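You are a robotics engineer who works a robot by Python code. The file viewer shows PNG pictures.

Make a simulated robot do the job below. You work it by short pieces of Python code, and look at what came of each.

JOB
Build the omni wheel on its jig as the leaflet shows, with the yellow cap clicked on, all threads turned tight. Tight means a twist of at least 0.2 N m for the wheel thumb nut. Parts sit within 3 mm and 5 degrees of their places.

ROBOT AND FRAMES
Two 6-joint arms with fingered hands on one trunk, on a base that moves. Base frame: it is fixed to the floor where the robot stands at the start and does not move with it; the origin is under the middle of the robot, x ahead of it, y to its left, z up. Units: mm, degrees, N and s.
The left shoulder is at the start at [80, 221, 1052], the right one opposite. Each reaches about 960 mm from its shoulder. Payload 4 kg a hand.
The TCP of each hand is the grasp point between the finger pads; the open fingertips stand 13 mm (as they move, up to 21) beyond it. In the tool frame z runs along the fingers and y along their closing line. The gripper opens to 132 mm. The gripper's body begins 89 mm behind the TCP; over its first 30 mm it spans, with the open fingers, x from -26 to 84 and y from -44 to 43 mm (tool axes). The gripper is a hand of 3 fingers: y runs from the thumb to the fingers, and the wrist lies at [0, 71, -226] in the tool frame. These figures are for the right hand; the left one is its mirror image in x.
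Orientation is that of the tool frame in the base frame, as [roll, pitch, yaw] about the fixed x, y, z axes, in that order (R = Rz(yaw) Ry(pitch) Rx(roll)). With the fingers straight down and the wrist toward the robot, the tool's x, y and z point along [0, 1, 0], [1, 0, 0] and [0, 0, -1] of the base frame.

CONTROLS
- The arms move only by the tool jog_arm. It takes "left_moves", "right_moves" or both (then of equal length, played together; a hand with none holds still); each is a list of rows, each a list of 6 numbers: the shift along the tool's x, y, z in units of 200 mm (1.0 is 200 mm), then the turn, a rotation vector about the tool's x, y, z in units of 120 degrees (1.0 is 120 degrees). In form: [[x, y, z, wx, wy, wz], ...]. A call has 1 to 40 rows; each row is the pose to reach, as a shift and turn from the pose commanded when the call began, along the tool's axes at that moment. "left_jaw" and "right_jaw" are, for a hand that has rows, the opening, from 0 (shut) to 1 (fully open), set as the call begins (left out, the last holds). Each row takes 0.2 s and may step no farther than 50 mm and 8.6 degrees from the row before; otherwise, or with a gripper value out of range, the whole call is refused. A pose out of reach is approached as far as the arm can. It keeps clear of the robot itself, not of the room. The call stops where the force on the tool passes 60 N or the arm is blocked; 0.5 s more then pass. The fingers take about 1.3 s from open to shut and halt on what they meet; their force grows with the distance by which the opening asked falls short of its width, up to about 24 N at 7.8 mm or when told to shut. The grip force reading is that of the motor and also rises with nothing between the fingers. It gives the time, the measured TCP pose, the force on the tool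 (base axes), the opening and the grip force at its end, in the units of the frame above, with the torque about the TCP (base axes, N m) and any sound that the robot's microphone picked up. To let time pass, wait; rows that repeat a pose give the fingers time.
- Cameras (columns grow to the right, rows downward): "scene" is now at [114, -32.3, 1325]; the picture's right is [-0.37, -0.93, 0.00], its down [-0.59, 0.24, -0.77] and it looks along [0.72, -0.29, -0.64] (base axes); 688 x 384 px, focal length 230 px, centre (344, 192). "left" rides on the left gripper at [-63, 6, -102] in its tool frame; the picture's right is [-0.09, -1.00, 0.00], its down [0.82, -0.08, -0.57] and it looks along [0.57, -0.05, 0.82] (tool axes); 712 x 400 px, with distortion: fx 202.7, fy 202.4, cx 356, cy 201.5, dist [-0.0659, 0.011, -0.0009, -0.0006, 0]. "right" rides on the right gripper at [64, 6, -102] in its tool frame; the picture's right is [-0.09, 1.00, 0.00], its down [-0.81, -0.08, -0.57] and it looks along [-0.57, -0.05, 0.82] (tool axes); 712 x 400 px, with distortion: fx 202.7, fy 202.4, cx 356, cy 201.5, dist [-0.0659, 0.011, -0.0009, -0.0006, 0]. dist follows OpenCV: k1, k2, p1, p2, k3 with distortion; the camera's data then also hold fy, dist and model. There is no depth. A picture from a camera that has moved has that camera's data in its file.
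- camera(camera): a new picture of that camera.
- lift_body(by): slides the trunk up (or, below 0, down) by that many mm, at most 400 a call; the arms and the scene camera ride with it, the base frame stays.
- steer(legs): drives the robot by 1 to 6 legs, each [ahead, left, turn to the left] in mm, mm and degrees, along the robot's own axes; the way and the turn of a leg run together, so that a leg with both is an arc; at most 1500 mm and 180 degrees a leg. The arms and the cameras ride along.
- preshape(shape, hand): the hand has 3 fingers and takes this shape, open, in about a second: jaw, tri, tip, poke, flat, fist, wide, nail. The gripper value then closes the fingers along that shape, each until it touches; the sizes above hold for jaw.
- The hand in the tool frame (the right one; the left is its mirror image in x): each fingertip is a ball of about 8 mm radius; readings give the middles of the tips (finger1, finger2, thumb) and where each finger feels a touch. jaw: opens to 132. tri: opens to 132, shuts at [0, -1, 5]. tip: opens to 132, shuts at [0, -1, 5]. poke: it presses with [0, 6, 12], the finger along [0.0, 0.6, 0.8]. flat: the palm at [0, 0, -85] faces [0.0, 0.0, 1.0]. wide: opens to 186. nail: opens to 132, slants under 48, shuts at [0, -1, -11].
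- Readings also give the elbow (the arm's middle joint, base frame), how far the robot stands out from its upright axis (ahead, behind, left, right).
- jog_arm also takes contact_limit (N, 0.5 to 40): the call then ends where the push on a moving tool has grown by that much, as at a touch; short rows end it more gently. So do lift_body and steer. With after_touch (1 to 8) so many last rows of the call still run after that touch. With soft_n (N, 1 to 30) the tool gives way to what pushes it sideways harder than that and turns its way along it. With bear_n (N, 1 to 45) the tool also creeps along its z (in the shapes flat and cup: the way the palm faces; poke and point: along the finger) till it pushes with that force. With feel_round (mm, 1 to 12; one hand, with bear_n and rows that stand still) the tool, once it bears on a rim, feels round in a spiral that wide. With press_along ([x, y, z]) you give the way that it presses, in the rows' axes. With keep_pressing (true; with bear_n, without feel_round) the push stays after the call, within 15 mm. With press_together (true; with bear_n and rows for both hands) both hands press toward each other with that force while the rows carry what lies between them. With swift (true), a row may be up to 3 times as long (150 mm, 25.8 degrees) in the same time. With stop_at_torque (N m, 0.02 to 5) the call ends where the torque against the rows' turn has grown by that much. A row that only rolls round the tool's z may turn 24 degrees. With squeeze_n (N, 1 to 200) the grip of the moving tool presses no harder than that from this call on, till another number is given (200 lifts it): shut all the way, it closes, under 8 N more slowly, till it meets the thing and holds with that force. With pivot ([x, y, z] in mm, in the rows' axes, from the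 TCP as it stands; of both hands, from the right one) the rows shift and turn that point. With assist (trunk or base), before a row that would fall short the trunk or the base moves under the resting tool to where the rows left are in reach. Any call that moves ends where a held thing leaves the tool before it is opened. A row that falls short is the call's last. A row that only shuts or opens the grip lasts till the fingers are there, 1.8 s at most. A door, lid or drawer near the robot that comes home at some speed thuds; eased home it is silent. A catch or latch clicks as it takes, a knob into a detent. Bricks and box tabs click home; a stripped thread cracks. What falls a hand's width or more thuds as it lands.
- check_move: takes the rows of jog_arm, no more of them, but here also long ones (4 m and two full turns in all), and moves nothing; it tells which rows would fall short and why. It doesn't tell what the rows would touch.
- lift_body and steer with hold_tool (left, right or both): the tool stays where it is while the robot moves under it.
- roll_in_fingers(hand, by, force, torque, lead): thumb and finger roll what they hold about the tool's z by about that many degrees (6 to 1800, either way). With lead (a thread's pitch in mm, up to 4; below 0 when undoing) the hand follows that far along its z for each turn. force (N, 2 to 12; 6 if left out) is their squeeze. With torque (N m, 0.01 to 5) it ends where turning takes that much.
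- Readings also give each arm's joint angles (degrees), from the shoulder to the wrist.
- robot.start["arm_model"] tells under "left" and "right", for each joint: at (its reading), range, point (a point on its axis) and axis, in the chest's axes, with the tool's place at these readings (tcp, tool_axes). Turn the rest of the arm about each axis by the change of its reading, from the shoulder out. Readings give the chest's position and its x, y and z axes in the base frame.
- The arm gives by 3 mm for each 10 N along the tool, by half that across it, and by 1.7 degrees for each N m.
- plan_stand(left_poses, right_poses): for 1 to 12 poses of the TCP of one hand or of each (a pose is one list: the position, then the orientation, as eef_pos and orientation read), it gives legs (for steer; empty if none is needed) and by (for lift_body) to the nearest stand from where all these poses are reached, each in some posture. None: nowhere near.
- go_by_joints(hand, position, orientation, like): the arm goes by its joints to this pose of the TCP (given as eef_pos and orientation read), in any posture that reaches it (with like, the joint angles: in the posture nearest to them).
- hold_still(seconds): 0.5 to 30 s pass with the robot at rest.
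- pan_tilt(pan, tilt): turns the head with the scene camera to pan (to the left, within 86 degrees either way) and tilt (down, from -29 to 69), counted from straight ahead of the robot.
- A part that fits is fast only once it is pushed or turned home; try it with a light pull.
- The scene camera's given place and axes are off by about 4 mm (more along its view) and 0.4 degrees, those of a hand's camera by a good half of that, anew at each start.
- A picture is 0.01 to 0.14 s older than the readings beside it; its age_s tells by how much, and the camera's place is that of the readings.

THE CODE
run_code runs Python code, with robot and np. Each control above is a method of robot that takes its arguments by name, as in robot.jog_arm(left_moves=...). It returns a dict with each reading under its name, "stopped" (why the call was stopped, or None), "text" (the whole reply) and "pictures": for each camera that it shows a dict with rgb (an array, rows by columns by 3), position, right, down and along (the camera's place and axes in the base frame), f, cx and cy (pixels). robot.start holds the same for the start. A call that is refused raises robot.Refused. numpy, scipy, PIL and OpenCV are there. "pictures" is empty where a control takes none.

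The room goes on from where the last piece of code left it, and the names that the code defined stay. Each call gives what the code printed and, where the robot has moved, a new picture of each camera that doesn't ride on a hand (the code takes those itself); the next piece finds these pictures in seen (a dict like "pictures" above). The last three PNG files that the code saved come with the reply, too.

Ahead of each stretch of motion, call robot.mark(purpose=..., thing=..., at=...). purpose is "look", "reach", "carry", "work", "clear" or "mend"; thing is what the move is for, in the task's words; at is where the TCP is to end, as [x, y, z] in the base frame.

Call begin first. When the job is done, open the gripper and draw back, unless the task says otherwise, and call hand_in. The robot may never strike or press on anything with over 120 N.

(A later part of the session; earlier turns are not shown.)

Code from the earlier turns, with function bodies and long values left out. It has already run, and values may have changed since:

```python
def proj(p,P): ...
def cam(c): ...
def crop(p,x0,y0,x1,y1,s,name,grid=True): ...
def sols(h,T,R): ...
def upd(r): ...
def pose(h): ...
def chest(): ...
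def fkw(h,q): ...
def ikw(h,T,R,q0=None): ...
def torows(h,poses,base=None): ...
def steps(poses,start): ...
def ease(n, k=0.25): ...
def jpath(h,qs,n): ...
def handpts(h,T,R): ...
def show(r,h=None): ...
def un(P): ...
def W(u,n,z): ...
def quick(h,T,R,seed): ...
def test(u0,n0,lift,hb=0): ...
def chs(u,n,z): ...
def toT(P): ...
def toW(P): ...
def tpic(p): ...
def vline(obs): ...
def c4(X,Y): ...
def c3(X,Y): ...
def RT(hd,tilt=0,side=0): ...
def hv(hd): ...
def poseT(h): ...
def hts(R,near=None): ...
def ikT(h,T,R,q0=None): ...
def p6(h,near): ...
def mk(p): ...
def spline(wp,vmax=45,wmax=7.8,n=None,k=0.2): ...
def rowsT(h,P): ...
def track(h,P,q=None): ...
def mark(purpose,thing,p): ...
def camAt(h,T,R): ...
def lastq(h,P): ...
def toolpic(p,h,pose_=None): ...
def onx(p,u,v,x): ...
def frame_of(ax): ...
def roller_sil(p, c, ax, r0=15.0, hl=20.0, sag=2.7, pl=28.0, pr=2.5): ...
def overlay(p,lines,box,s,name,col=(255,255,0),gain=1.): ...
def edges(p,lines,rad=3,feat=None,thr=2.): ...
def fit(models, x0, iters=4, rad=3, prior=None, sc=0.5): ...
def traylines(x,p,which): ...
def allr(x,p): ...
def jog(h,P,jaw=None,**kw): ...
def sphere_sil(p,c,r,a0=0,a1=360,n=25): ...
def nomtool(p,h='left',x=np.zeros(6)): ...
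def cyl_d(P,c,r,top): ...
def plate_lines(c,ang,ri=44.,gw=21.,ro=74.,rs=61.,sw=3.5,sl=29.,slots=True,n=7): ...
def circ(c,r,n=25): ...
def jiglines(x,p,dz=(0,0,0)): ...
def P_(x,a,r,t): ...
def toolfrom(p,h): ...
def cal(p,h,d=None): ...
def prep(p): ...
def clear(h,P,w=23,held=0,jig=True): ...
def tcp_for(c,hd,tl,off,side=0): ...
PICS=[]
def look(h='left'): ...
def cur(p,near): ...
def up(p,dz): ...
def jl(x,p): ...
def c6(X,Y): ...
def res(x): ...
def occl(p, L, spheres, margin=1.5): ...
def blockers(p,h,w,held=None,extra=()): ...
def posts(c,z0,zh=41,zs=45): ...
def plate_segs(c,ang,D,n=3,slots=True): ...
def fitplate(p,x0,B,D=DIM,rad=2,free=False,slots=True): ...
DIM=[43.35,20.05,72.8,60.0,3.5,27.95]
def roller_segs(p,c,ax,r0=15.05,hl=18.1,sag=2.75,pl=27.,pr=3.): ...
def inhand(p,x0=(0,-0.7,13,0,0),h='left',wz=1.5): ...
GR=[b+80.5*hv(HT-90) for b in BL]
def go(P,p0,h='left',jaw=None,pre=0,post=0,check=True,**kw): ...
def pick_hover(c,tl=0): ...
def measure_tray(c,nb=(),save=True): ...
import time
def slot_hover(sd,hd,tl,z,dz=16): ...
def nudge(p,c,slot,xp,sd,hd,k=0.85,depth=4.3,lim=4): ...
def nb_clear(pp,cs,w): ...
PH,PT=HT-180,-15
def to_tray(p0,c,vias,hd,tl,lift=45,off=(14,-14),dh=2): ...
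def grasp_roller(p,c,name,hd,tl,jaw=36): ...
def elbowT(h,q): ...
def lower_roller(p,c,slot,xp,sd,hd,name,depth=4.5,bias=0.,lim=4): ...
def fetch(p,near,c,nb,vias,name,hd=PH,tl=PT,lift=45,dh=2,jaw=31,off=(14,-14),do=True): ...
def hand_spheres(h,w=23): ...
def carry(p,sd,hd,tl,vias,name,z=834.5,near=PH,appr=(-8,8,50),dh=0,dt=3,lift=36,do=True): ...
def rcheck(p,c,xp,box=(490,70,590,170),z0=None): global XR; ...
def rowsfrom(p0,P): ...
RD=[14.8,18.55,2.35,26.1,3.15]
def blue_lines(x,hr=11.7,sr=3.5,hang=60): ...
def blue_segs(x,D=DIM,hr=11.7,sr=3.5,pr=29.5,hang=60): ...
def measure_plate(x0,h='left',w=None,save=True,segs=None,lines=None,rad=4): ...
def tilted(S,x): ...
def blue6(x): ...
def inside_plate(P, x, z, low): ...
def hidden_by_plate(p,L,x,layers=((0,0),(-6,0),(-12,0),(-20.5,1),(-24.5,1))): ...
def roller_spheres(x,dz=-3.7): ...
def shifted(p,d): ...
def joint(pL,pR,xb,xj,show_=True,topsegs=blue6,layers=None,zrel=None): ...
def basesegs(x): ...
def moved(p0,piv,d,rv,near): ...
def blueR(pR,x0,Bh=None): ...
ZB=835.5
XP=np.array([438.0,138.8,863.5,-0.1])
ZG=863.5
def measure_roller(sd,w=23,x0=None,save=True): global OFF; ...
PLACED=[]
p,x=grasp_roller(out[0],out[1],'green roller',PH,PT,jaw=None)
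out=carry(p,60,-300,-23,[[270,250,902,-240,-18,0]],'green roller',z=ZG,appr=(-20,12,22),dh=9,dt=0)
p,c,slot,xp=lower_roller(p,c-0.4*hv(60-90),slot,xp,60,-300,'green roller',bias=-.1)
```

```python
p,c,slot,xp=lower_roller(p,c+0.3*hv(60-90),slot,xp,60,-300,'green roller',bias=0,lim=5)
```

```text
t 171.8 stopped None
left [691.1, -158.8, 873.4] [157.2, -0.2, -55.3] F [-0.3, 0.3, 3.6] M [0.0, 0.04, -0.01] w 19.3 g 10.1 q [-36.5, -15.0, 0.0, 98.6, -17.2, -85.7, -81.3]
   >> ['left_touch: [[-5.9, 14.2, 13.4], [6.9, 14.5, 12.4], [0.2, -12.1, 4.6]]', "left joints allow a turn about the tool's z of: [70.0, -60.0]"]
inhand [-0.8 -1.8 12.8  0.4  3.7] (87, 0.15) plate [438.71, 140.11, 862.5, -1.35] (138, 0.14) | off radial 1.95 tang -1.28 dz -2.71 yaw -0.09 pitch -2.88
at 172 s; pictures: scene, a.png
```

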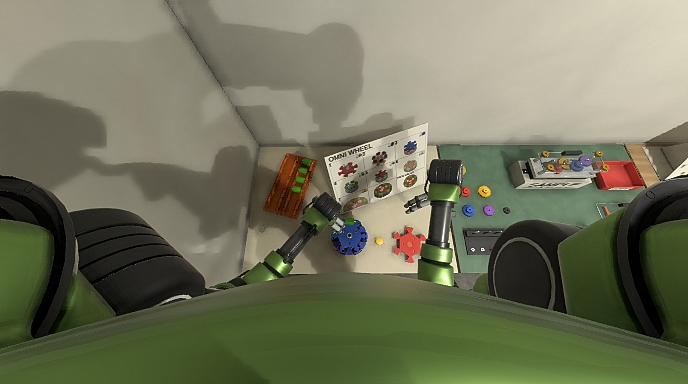

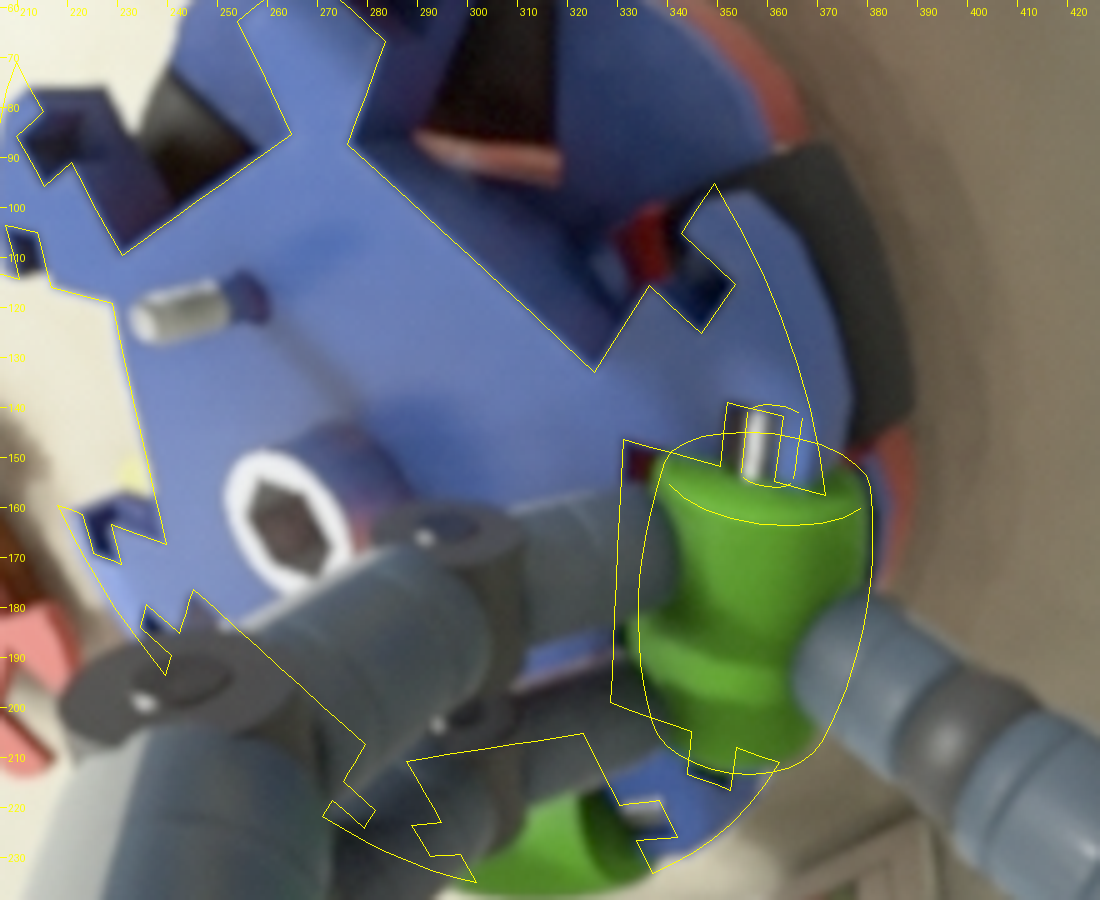

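```python
PLACED.append(60);XP[3]=-1.2
out=fetch(p,-300,GR[2],[GR[3],GR[4]],[[355,190,915,-285,-21,0],[270,275,900,-237,-17,0]],'green roller',lift=30,dh=-7,jaw=32,off=(10,-14))
RB=look('right');crop(RB,470,10,590,145,8,'b.png');
```

```text
17 {'wheel': (49.2, 0), 'hub': (55.3, 0), 'stud': (37.8, 0)} ik 0.0 elbow u 161 q [ -36.1  -16.3    0.    74.7  -18.6 -109.   -82.4] [ -0.7   5.6   0.  106.6  -6.4 -87.3 -15. ]
t 176.8 stopped None
left [932.6, -76.5, 855.9] [165.7, 0.2, 48.6] F [0.4, -0.2, 0.0] M [-0.01, -0.01, 0.0] w 32.4 g 0.0 q [-0.9, 5.4, 0.0, 75.2, -6.3, -105.2, -15.2]
   >> ["left joints allow a turn about the tool's z of: [150.0, -180.0]"]
tray shift [-2.57, 1.73, 0.51, -0.17] (105, 0.15) in tool [ 2.9 -5.8 36.5]
at 177 s; pictures: scene, a.png, b.png
```

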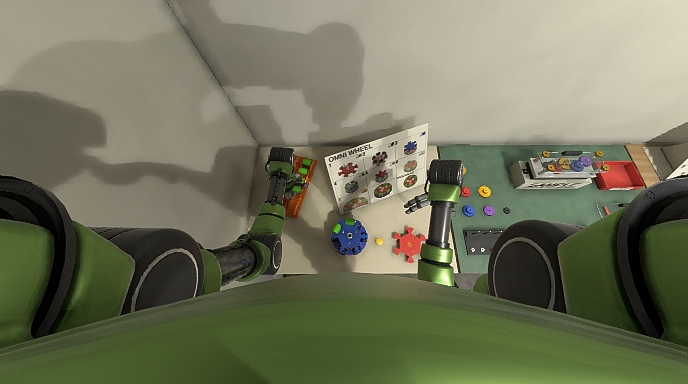

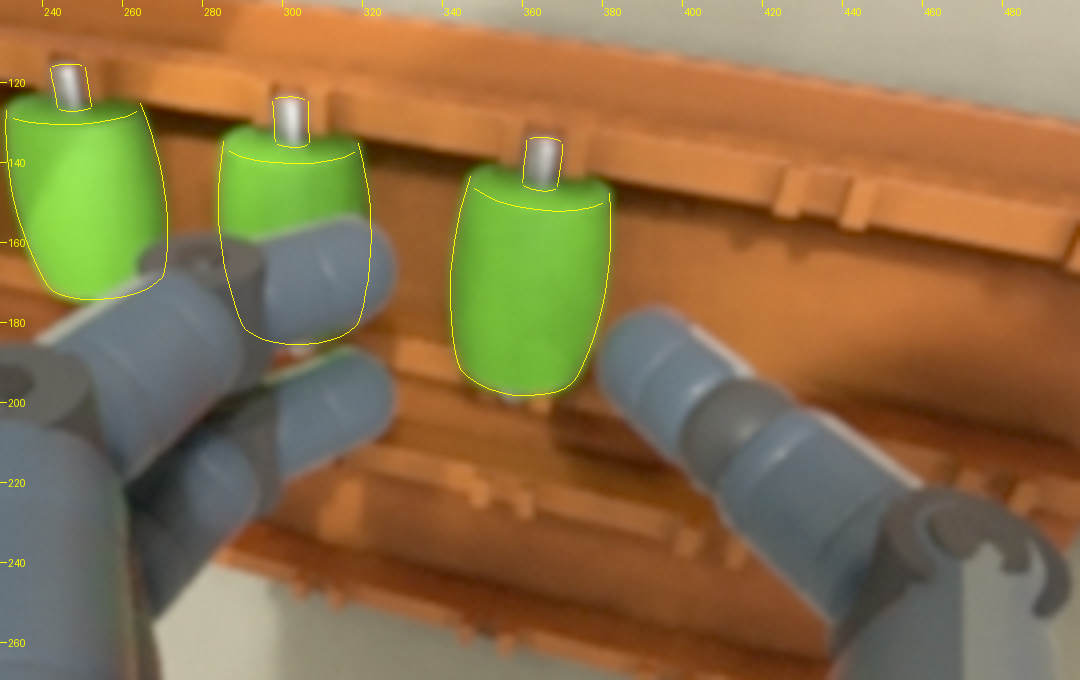

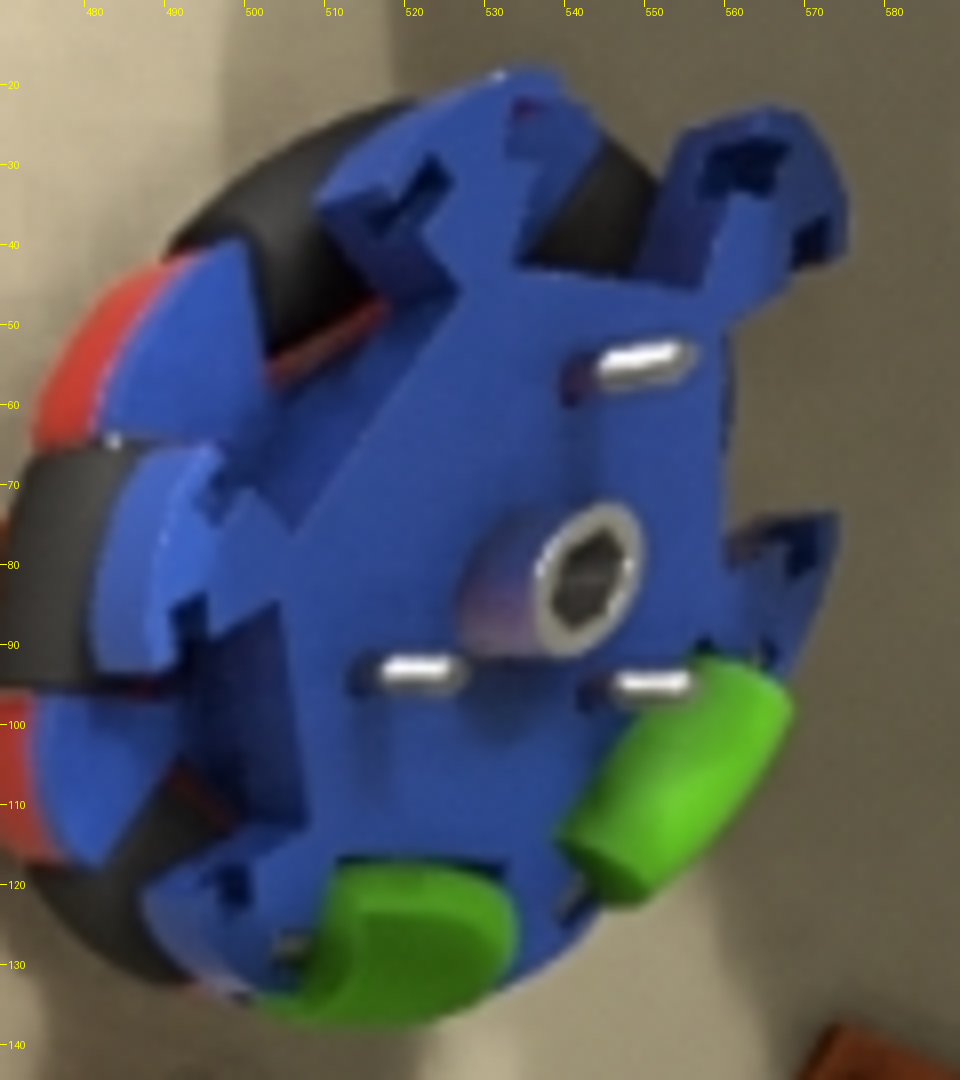

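```python
p,x=grasp_roller(out[0],out[1],'green roller',PH,PT);OFF=x[:3].copy()
out=carry(p,120,-240,-24,[[280,260,902,-213,-19,0]],'green roller',z=ZG,appr=(-18,20,24),dh=4,dt=1)
```

```text
t 178.3 stopped None
left [935.5, -75.3, 832.2] [164.9, -0.3, 48.6] F [0.2, -0.8, 0.7] M [0.04, 0.02, -0.03] w 35.9 g 0.1 q [-0.8, 6.6, 0.0, 69.4, -6.7, -99.9, -14.5]
   >> ["left joints allow a turn about the tool's z of: [140.0, -180.0]"]
t 179.6 stopped None
left [935.1, -74.9, 832.1] [164.9, -0.3, 48.6] F [-1.0, 0.2, -0.9] M [-0.01, 0.0, 0.0] w 23.3 g 10.2 q [-0.8, 6.6, 0.0, 69.4, -6.7, -100.0, -14.5]
   >> ['left_mean force: [-0.14, 0.11, 0.3]', 'left_touch: [[-10.4, 13.9, 7.3], [9.6, 12.4, 6.4], [0.0, -14.0, 7.3]]', 'right_mean force: [-0.24, -0.1, -0.39]', "left joints allow a turn about the tool's z of: [140.0, -180.0]"]
inhand [-1.06, -0.69, 12.64, -0.16, -0.02] (66, 0.13)
11 {'wheel': (22.5, 7), 'hub': (39.1, 7), 'stud': (32.0, 7)} ik 0.0 elbow u 99 q [ -50.2  -25.9    0.    71.9   -7.1 -109.6  -19.1] [ -0.8   6.1   0.  113.8  -2.6 -99.8  -9.8] seat {'wheel': (5.0, 0), 'hub': (21.7, 0), 'stud': (15.6, 0)}
t 182.4 stopped None
left [633.7, -130.7, 896.2] [155.8, 0.2, 4.6] F [0.2, -0.2, -0.4] M [0.03, -0.01, -0.02] w 23.2 g 9.8 q [-49.8, -25.8, 0.0, 110.0, -2.6, -99.8, -10.0]
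   >> ['left_touch: [[-9.6, 11.8, 7.0], [9.4, 12.8, 7.1], [-0.4, -14.4, 7.1]]', "left joints allow a turn about the tool's z of: [160.0, -190.0]"]
stands out [408.0, 290.0, 395.0, 376.0] [ 100.4 -120.3 1203.1]
inhand [-0.9 -0.7 12.9  0.3  0.7] (104, 0.19) plate [436.58, 140.49, 862.7, -1.02] (118, 0.22) | off radial -0.57 tang -0.53 dz 19.89 yaw 0.85 pitch -0.73
at 182 s; pictures: scene, a.png
```

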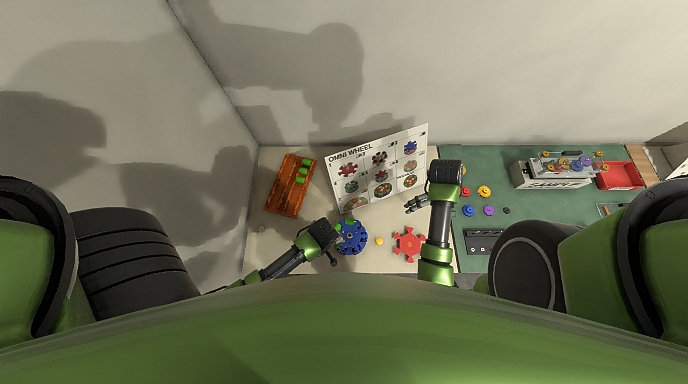

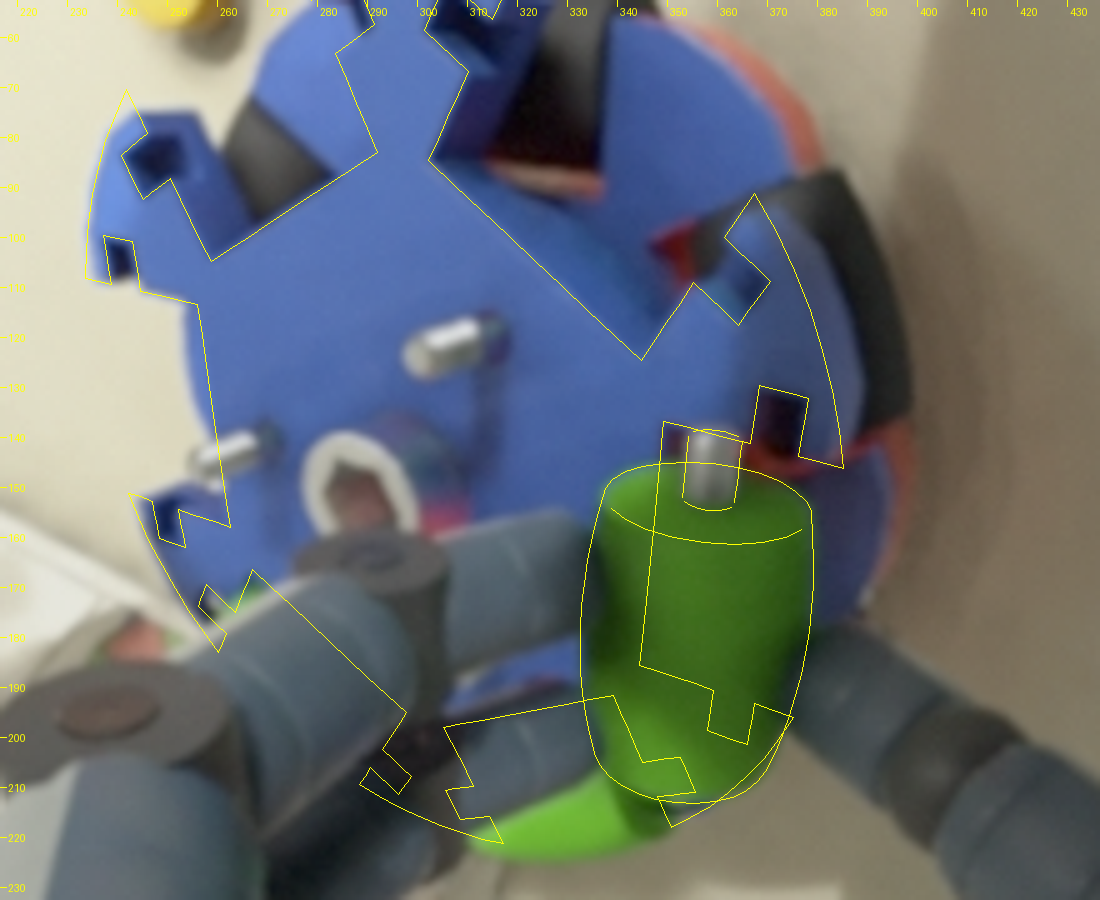

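```python
def lower_roller(p,c,slot,xp,sd,hd,name,depth=4.0,bias=0.,lim=5):
    p0=cur(p,hd);d=slot-c;d=d+bias*hv(sd);H=-d[2]+depth
    dy=(xp[3]-p0[3]+30)%60-30
    if H>15: zs=list(np.linspace(0,H-9,4)[1:]*[.45,.85,1])
    else: zs=[max(0.3,(H-9)/2),max(1,H-9)]
    zs+=list(np.linspace(zs[-1],H,5)[1:])
    P=np.array([moved(p0,c,np.r_[d[:2]*min(1,(i+1)/1.3),-z],[0,0,dy*min(1,(i+1)/1.3)],hd) for i,z in enumerate(zs)])
    mark('carry',name,P[-1])
    r=go(P,p0,check=False,contact_limit=lim)
    time.sleep(.3)
    return measure_roller(sd,x0=xp)
p,c,slot,xp=out
p,c,slot,xp=lower_roller(p,c,slot,xp,120,-240,'green roller')
```

```text
t 184.5 stopped None
left [632.1, -130.4, 872.4] [155.9, 0.2, 3.1] F [1.3, -0.5, 1.9] M [0.03, -0.01, 0.0] w 20.4 g 10.1 q [-49.6, -24.9, 0.0, 105.6, -2.9, -96.1, -11.5]
   >> ['left_touch: [[-11.4, 12.5, 5.1], [10.9, 10.5, 5.8], [0.5, -14.1, 6.6]]', "left joints allow a turn about the tool's z of: [320.0, -190.0]"]
inhand [-1.4 -1.3 12.8 -0.4 -0.1] (84, 0.06) plate [436.92, 140.41, 863.62, -0.99] (127, 0.16) | off radial 0.20 tang -1.29 dz -3.66 yaw 0.20 pitch -0.36
at 185 s; pictures: scene, a.png
```

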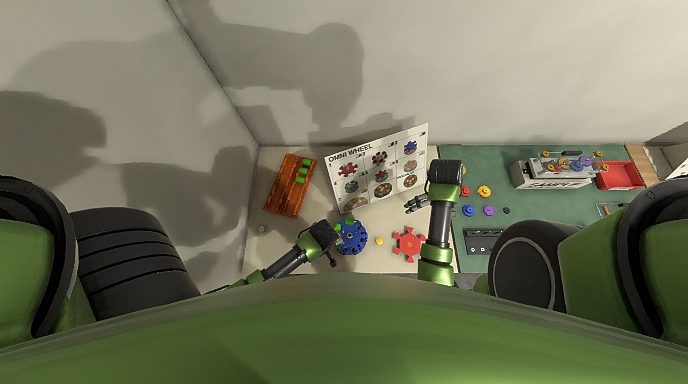

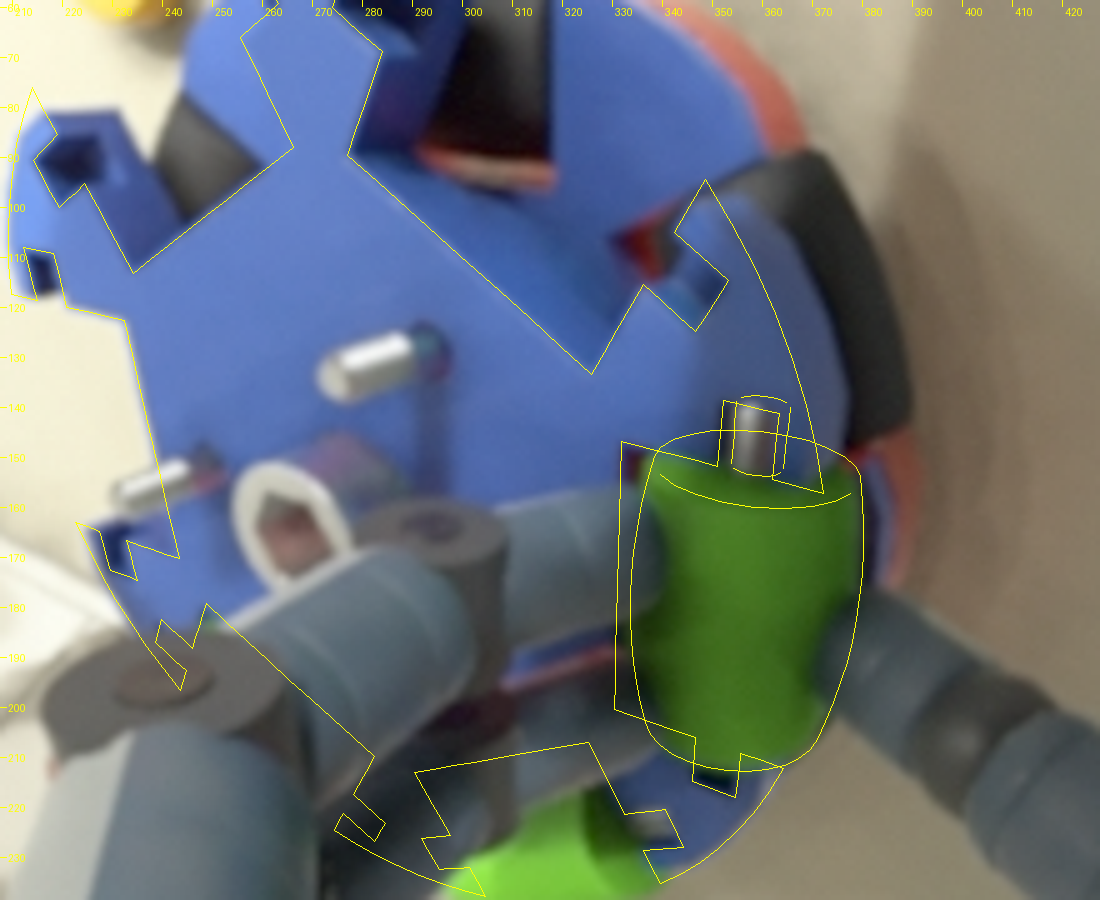

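```python
PLACED.append(120);XP=np.array([437.0,139.8,863.4,-1.0]);J=np.r_[XP[:2],835.5]
out=fetch(p,-240,GR[3],[GR[4],GR[5]],[[360,140,915,-233,-22,0],[275,290,902,-212,-17,0]],'green roller',lift=30,dh=-3,jaw=36,off=(8,-18))
RB=look('right');crop(RB,470,10,590,145,6,'b.png');
```

```text
12 {'leaf': (56.2, 4), 'wheel': (49.5, 0), 'hub': (50.2, 0), 'stud': (37.1, 0)} ik 0.0 elbow u 102 q [ -49.1  -25.7    0.    64.7   -7.7 -111.3  -20.2] [ -2.5  13.5   0.  112.2  -2.9 -98.3 -12.1]
t 188.5 stopped None
left [969.5, -108.5, 857.7] [165.2, -0.1, 48.8] F [0.6, -0.6, 0.1] M [0.01, 0.03, -0.01] w 34.9 g 0.0 q [-2.6, 13.0, 0.0, 65.5, -5.6, -102.8, -12.8]
   >> ["left joints allow a turn about the tool's z of: [150.0, -180.0]"]
tray shift [-1.53, 1.8, -1.18, 0.41] (99, 0.27) in tool [ 3.2 -6.7 36.9]
at 188 s; pictures: scene, a.png, b.png
```

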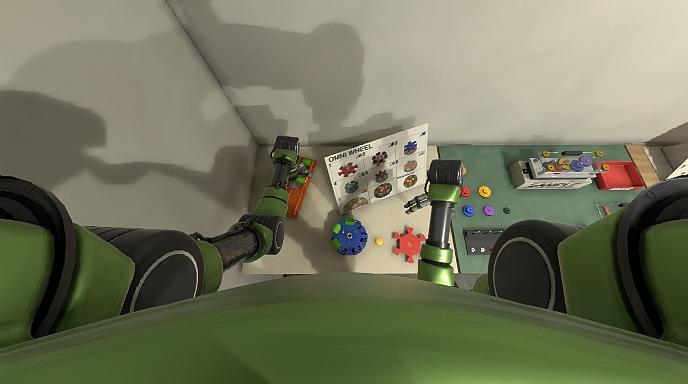

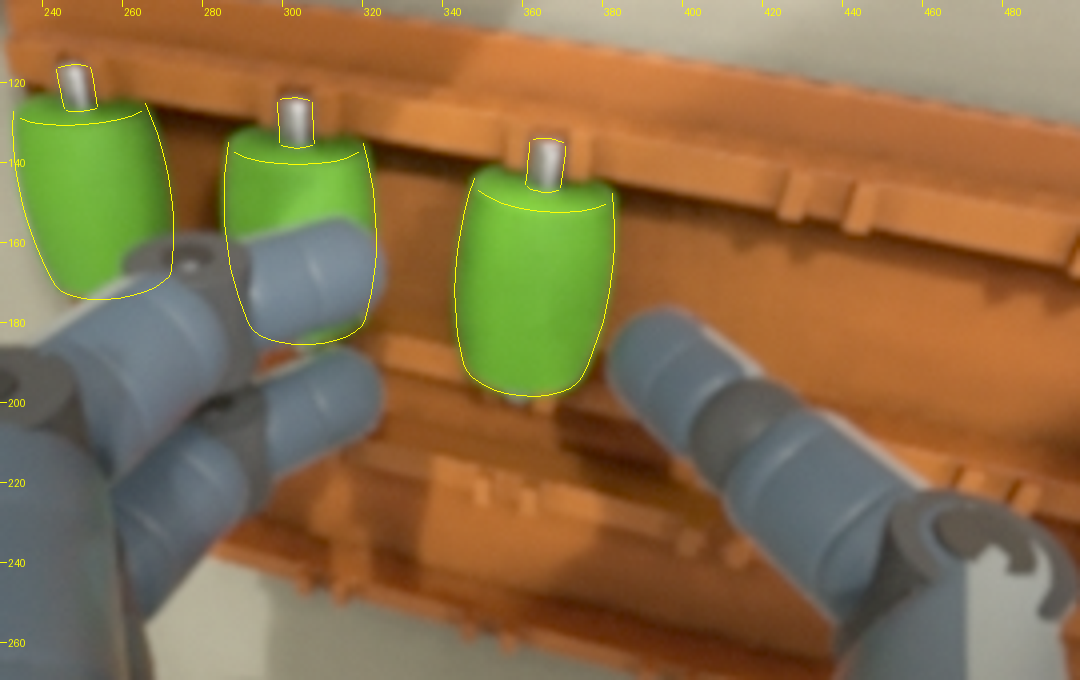

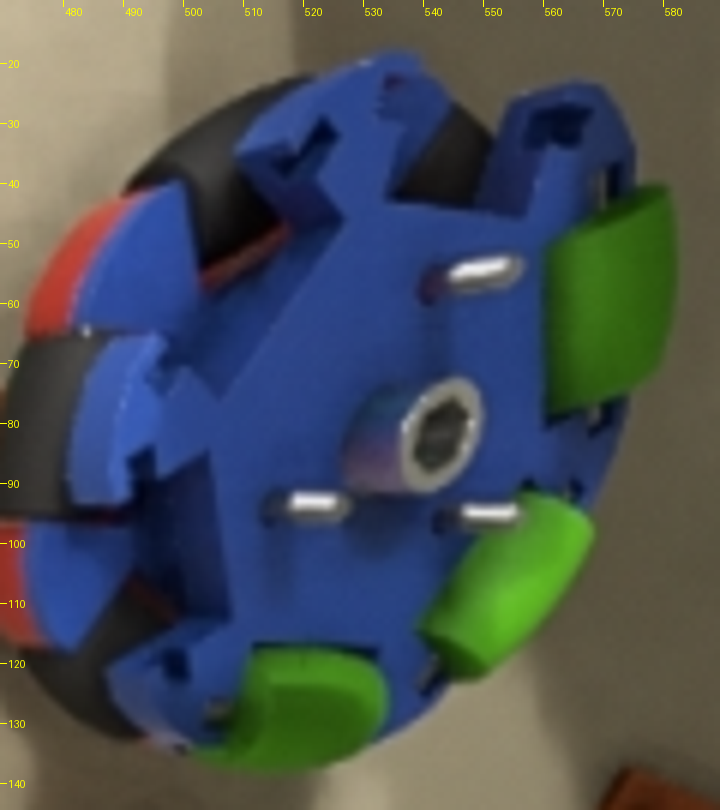

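```python
p,x=grasp_roller(out[0],out[1],'green roller',PH,PT,jaw=None);OFF=x[:3].copy()
out=carry(p,179,-181,-25,[[265,300,900,-191,-18,0],[365,150,922,-185,-22,0]],'green roller',z=ZG,appr=(-16,12,22),dh=-1,dt=1)
```

```text
t 190.2 stopped None
left [970.6, -105.9, 833.7] [164.6, -0.3, 48.8] F [0.2, -0.4, 0.4] M [-0.03, 0.0, -0.02] w 34.9 g 0.0 q [-2.1, 14.4, 0.0, 59.5, -5.8, -97.7, -12.8]
   >> ["left joints allow a turn about the tool's z of: [150.0, -180.0]"]
t 191.9 stopped None
left [970.5, -105.4, 833.4] [164.7, -0.3, 48.9] F [-1.2, 1.3, -0.1] M [-0.01, 0.04, 0.01] w 20.1 g 9.9 q [-2.1, 14.4, 0.0, 59.4, -5.8, -97.7, -12.8]
   >> ['left_mean force: [-0.63, 0.6, 0.2]', 'left_touch: [[-9.8, 13.7, 6.7], [10.2, 11.8, 7.3], [-0.4, -12.1, 7.1]]', 'right_mean force: [0.0, 0.2, 0.12]', "left joints allow a turn about the tool's z of: [150.0, -180.0]"]
inhand [-1.07, 0.49, 14.57, -1.69, 0.91] (71, 0.54)
13 {'leaf': (55.6, 0), 'wheel': (22.3, 9), 'hub': (31.1, 7), 'stud': (15.8, 9)} ik 0.0 elbow u 104 q [ -71.2  -22.7    0.    62.3   -5.9 -111.   -13.6] [ -1.9  13.8   0.  112.3  14.4 -91.2  69.9] seat {'wheel': (6.7, 0), 'hub': (24.4, 0), 'stud': (5.0, 0)}
t 195.0 stopped None
left [578.9, -166.8, 894.2] [155.0, -0.1, 63.3] F [0.1, 0.1, -0.2] M [0.03, -0.05, 0.04] w 19.2 g 5.3 q [-70.9, -18.9, 0.0, 105.1, 14.1, -91.4, 69.8]
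   >> ['left_touch: [[-9.7, 12.9, 7.1], [8.9, 12.4, 8.9], [0.2, -12.8, 7.7]]', "left joints allow a turn about the tool's z of: [50.0, -80.0]"]
stands out [408.0, 290.0, 369.0, 376.0] [ 117.4  -64.9 1188.7]
inhand [-2.4 -0.2 13.2 -0.9 -0.1] (91, 0.17) plate [437.96, 139.5, 863.84, -0.99] (110, 0.25) | off radial -1.85 tang -4.79 dz 17.96 yaw 0.91 pitch -0.18
at 195 s; pictures: scene, a.png
```

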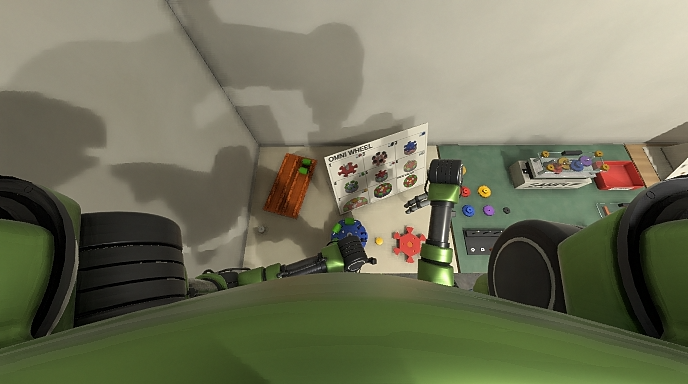

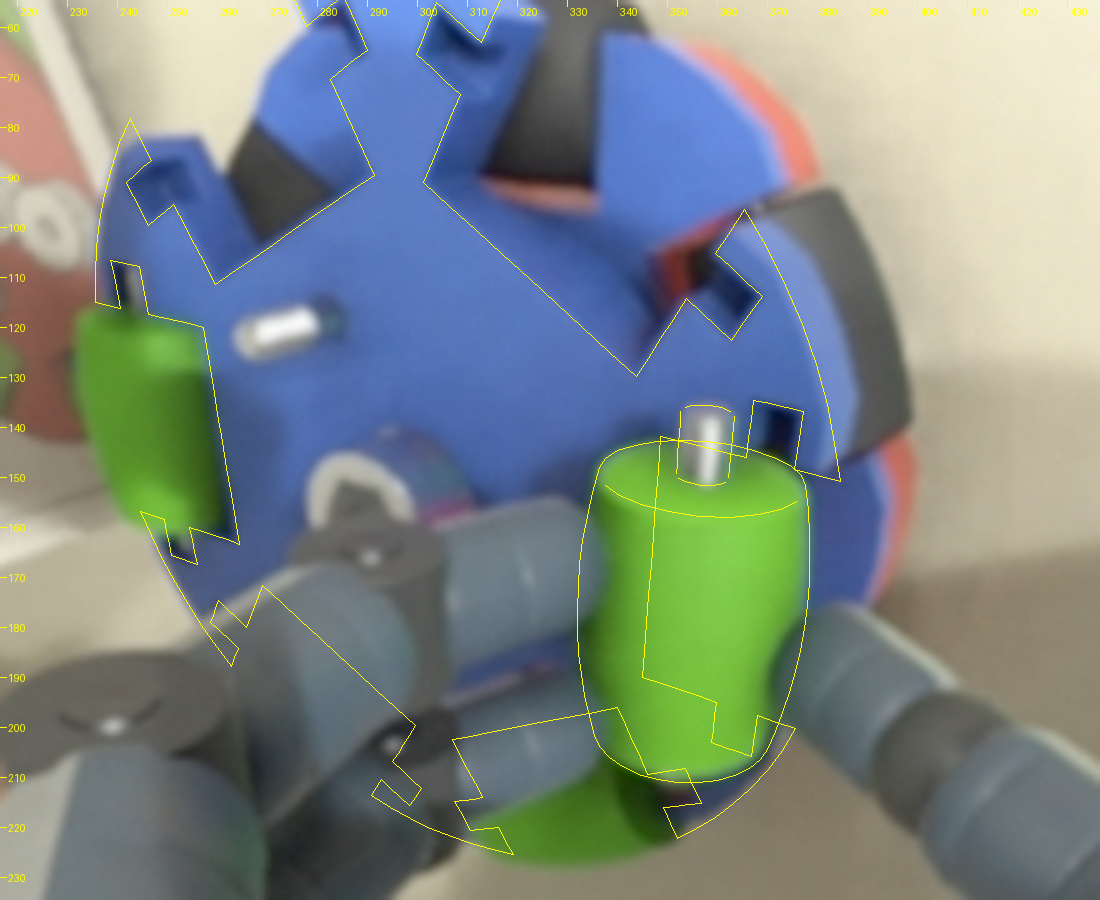

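```python
ZP=[12.7,3]
import inspect
def measure_roller(sd,w=23,x0=None,save=True):
    global OFF
    p=look();pc=cal(p,'left');pc['T'],pc['R']=toolfrom(p,'left')
    x,qq,q,L=inhand(p,np.r_[OFF[:2],ZP[0],0,0],wz=ZP[1]);OFF=x[:3].copy()
    x0=XP if x0 is None else x0
    B=blockers(pc,'left',w,OFF,posts(np.r_[x0[:2],ZB],x0[2]))
    if PLACED: B=np.r_[B,np.array([[*(np.array(x0[:3])+60*hv(a)+t*hv(a-90)+[0,0,-3.7]),r] for a in PLACED for t,r in((-8,10.5),(0,11),(8,10.5))])]
    xp,q2=fitplate(pc,x0,B,rad=3)
    T,R=pc['T'],pc['R'];c=T+R@OFF;ax=R@np.array([1,np.tan(np.radians(x[3])),np.tan(np.radians(x[4]))])
    a=xp[3]+60*np.round((sd-xp[3])/60);slot=xp[:3]+60*hv(a);d=c-slot
    yaw=np.degrees(np.arcsin(ax@hv(a)/np.linalg.norm(ax)))
    print('inhand',np.round(x,2),qq,'plate',np.round(xp,2).tolist(),q2,'| off radial %.2f tang %.2f dz %.2f yaw %.2f pitch %.2f'%(d@hv(a),d@hv(a-90),d[2],yaw,np.degrees(np.arcsin(ax[2]))))
    if save:
        uv=proj(pc,xp[:3])[0];uc=proj(pc,c)[0];m=(uv+uc)/2
        overlay(pc,plate_lines(xp[:3],xp[3],*DIM)+roller_segs(pc,c,ax,*RD),(m[0]-110,m[1]-110,m[0]+110,m[1]+70),5,'a.png',gain=1.4)
    return p,c,slot,xp
for t in(152.9,168.5,182.4,195.0):
    q=[q for q in PICS if q['hand']=='left' and abs(q['t']-t)<.06][0];x,qq,_,_=inhand(q,np.r_[OFF[:2]*0-1,14,0,0],wz=0.1);print(t,np.round(x,2).tolist(),qq)
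ZP=[15,.5];OFF=np.array([-1.4,-.3,15])
p,c,slot,xp=measure_roller(179,x0=out[3])
```

```text
152.9 [0.89, -1.09, 14.43, 0.25, 0.06] (69, 0.24)
168.5 [1.08, -0.34, 13.61, 0.52, 0.72] (73, 0.28)
182.4 [-0.36, -0.89, 14.34, -0.08, 0.65] (77, 0.26)
195.0 [-1.7, -0.11, 15.03, -0.31, -0.25] (60, 0.16)
inhand [-1.7 -0.1 15.1 -0.5 -0.4] (68, 0.18) plate [437.96, 139.54, 863.78, -1.0] (113, 0.25) | off radial -2.67 tang -4.08 dz 16.37 yaw 0.61 pitch 0.30
at 195 s; pictures: a.png
```

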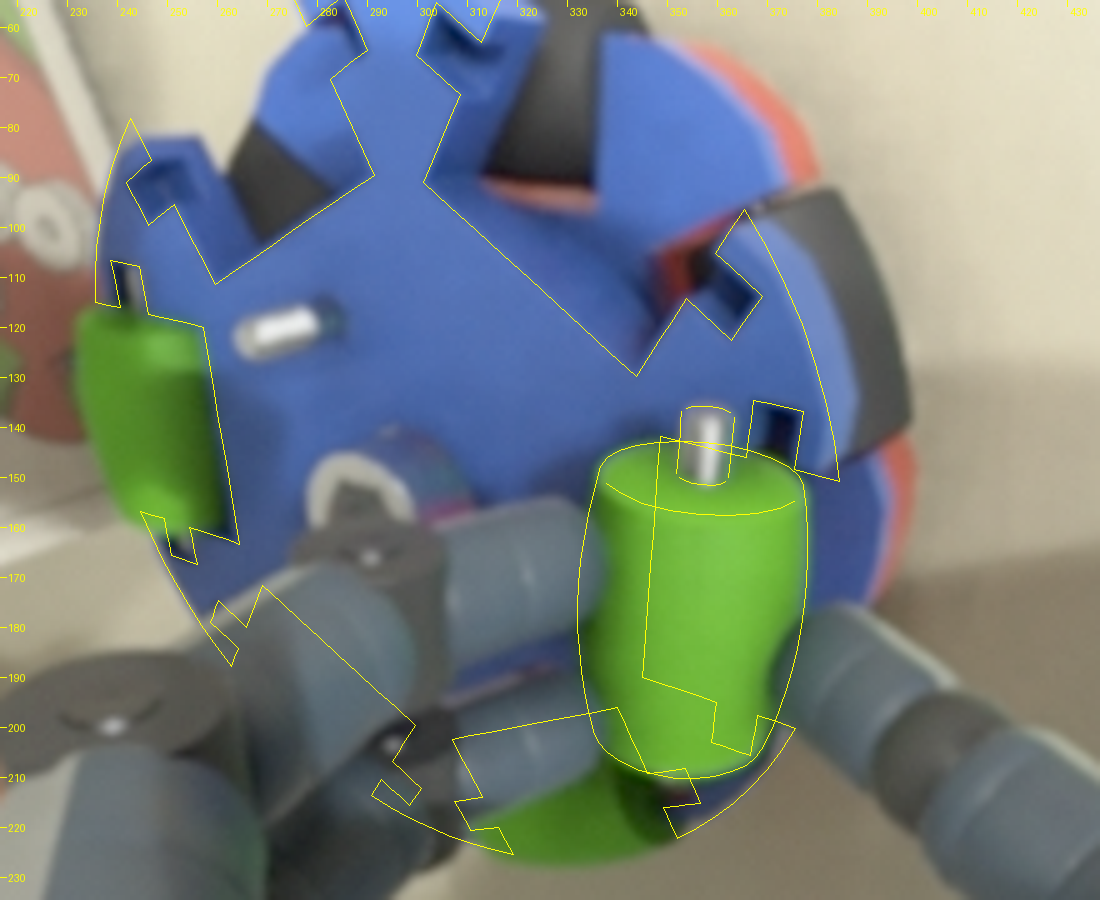

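```python
ZP=[14.,3]
p,c,slot,xp=measure_roller(179,x0=xp,save=False)
p0=cur(p,-181);d=slot-c;dy=(xp[3]-p0[3]+30)%60-30
P=np.array([moved(p0,c,np.r_[d[:2]*a,-z],[0,0,dy*a],-181) for a,z in((.5,1),(.9,2.5),(1,3.5))])
r=go(P,p0,check=False);time.sleep(.5)
p,c,slot,xp=measure_roller(179,x0=xp,save=False)
if np.linalg.norm((c-slot)[:2])<2.5: p,c,slot,xp=lower_roller(p,c,slot,xp,179,-181,'green roller')
```

```text
inhand [-2.  -0.  14.2 -3.9 -0.1] (88, 0.07) plate [437.94, 139.57, 863.76, -1.0] (113, 0.25) | off radial -2.38 tang -4.37 dz 17.24 yaw 3.57 pitch -1.46
t 196.1 stopped None
left [576.5, -160.9, 891.5] [155.1, 0.1, 63.2] F [0.4, 0.6, 0.5] M [-0.03, 0.01, 0.03] w 19.1 g 4.9 q [-71.2, -19.8, 0.0, 105.3, 14.2, -90.6, 69.8]
   >> ['left_touch: [[-10.4, 13.4, 6.5], [9.9, 12.0, 7.6], [1.4, -12.2, 7.0]]', "left joints allow a turn about the tool's z of: [50.0, -80.0]"]
inhand [-2.1  0.1 14.4  0.7 -0.1] (89, 0.11) plate [436.2, 139.14, 862.8, -1.03] (125, 0.25) | off radial 1.77 tang 0.53 dz 14.74 yaw -0.51 pitch 0.22
t 197.5 stopped stopped in row 4 (left hand): the force on the tool changed by as much as was asked; the commanded pose now lies on the row's line, as far along as the tool got
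left [577.3, -161.8, 886.0] [155.2, 0.1, 63.2] F [0.3, -0.4, 0.1] M [-0.01, 0.0, 0.02] w 19.0 g 5.9 q [-70.9, -19.5, 0.0, 104.2, 14.2, -90.0, 69.3]
   >> ['left_touch: [[-10.3, 13.6, 8.5], [9.2, 11.8, 8.2], [0.0, -13.1, 8.5]]', "left joints allow a turn about the tool's z of: [50.0, -80.0]", "stopped in row 4 (left hand): the force on the tool changed by as much as was asked; the commanded pose now lies on the row's line, as far along as the tool got"]
inhand [-1.9  0.1 14.4  0.2  0.4] (91, 0.12) plate [436.74, 138.61, 863.49, -1.08] (110, 0.24) | off radial -0.30 tang 0.39 dz 9.77 yaw -0.27 pitch -0.38
at 198 s; pictures: scene, a.png
```

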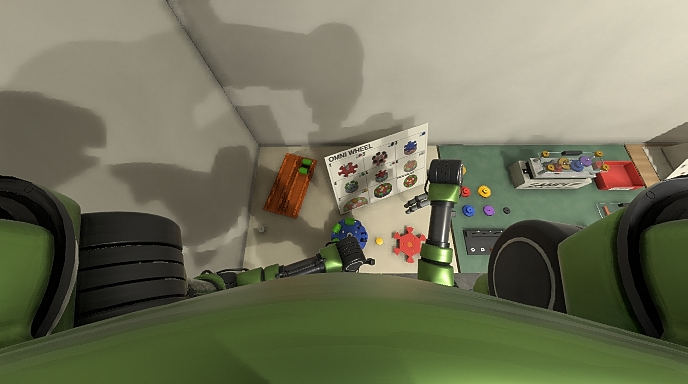

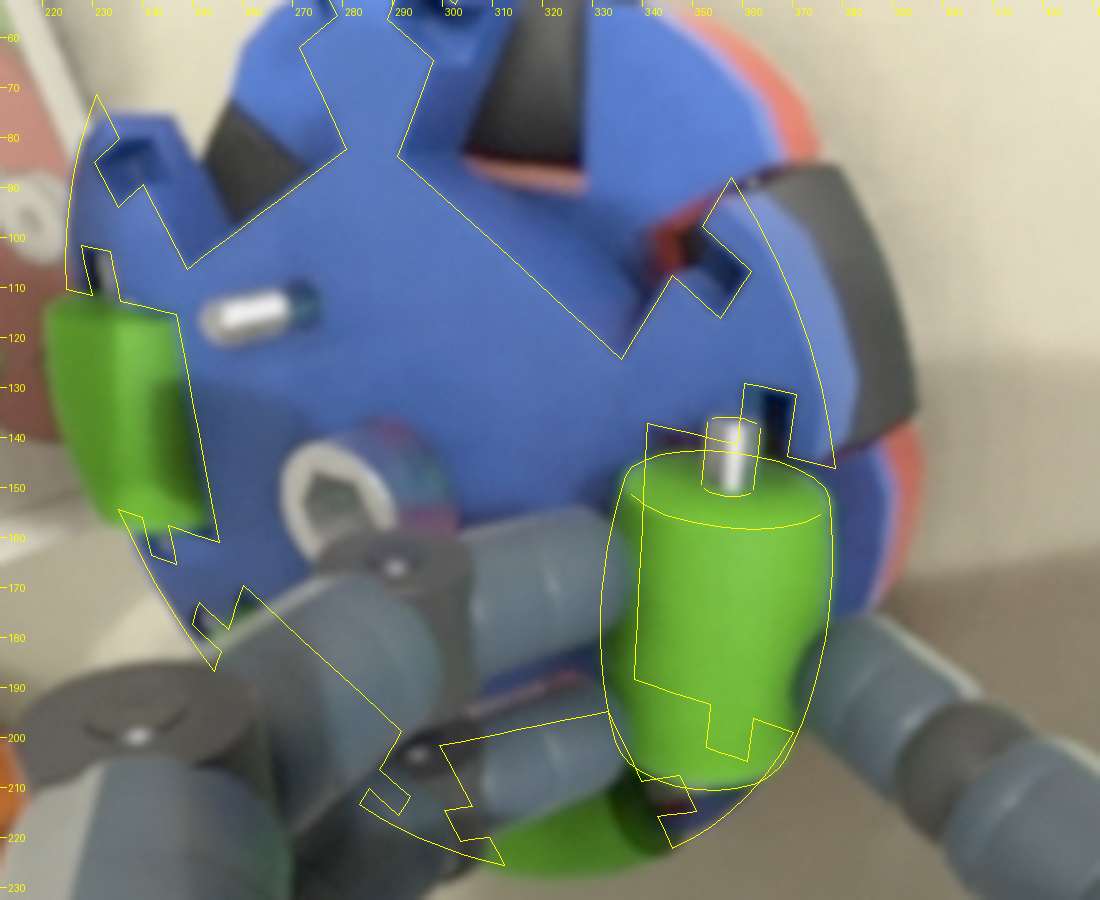

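```python
import inspect,time
p,c,slot,xp=measure_roller(179,x0=xp)
R_=look('right');crop(R_,455,10,660,145,5,'b.png')
crop(p,150,60,560,330,2.6,'c.png')
```

```text
inhand [-1.8  0.  14.4 -0.   0.5] (93, 0.16) plate [436.75, 138.62, 863.48, -1.08] (113, 0.25) | off radial -0.23 tang 0.45 dz 9.74 yaw -0.16 pitch -0.60
at 198 s; pictures: a.png, b.png, c.png
```

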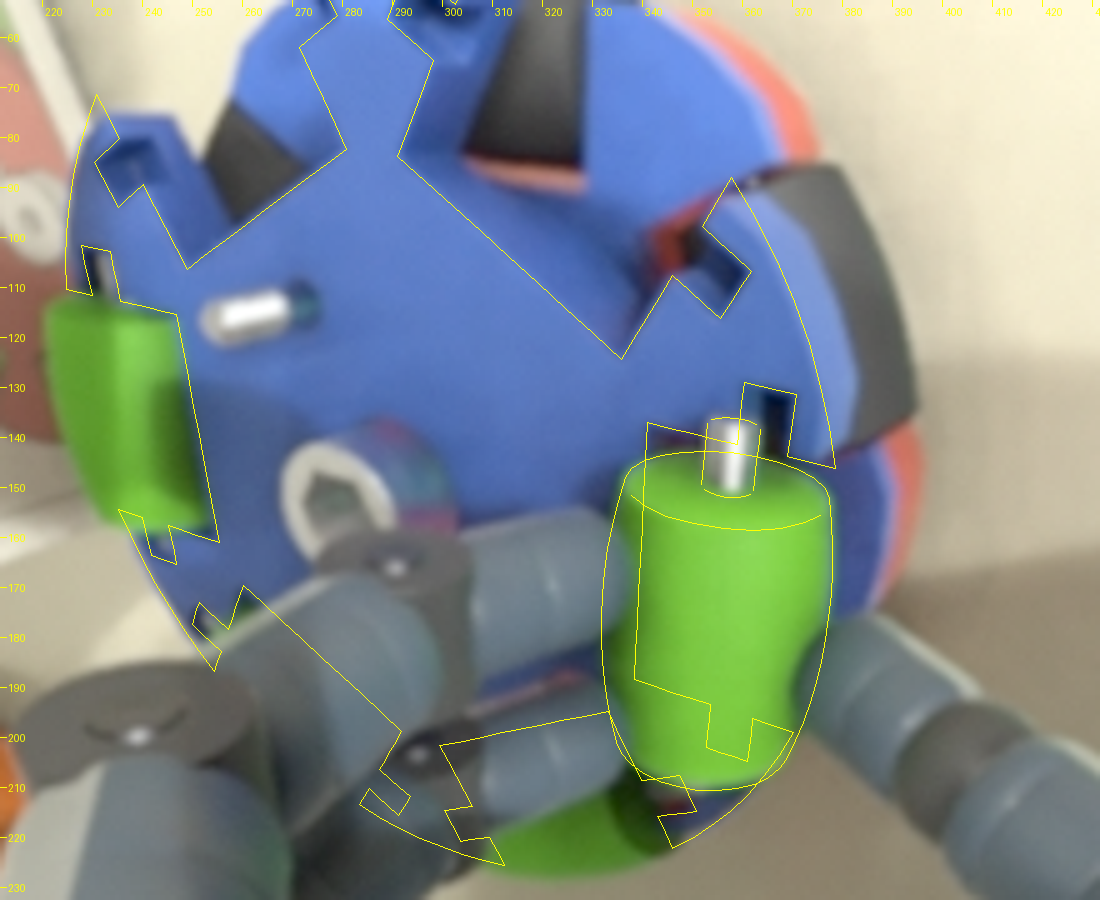

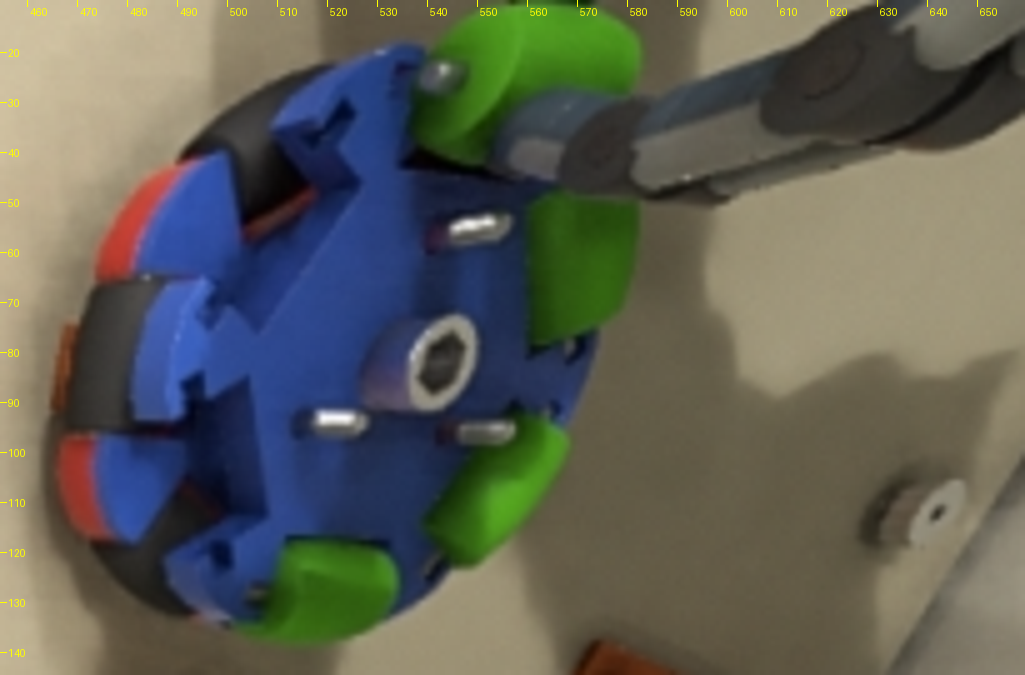

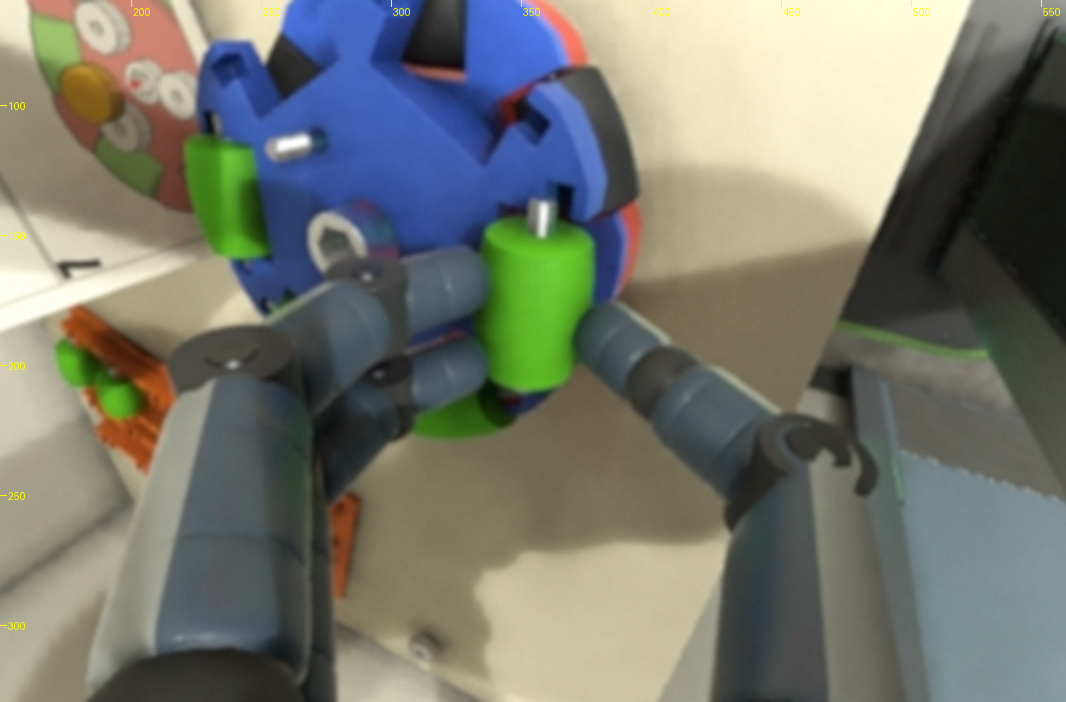

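```python
p,c,slot,xp=lower_roller(p,c+0.6*hv(179-90),slot,xp,179,-181,'green roller')
```

```text
t 199.0 stopped None
left [577.4, -163.8, 873.9] [155.1, 0.1, 63.2] F [0.0, 0.7, 2.1] M [-0.05, 0.02, -0.01] w 19.1 g 5.3 q [-71.1, -19.0, 0.0, 101.7, 14.2, -87.9, 69.0]
   >> ['left_touch: [[-9.5, 13.0, 6.9], [10.9, 12.3, 7.5], [-0.3, -13.0, 8.2]]', "left joints allow a turn about the tool's z of: [60.0, -80.0]"]
inhand [-2.3  0.7 14.2 -2.5  0.4] (86, 0.09) plate [437.21, 140.6, 862.47, -1.04] (121, 0.25) | off radial -0.01 tang -0.63 dz -2.60 yaw 2.10 pitch -1.49
at 199 s; pictures: scene, a.png
```

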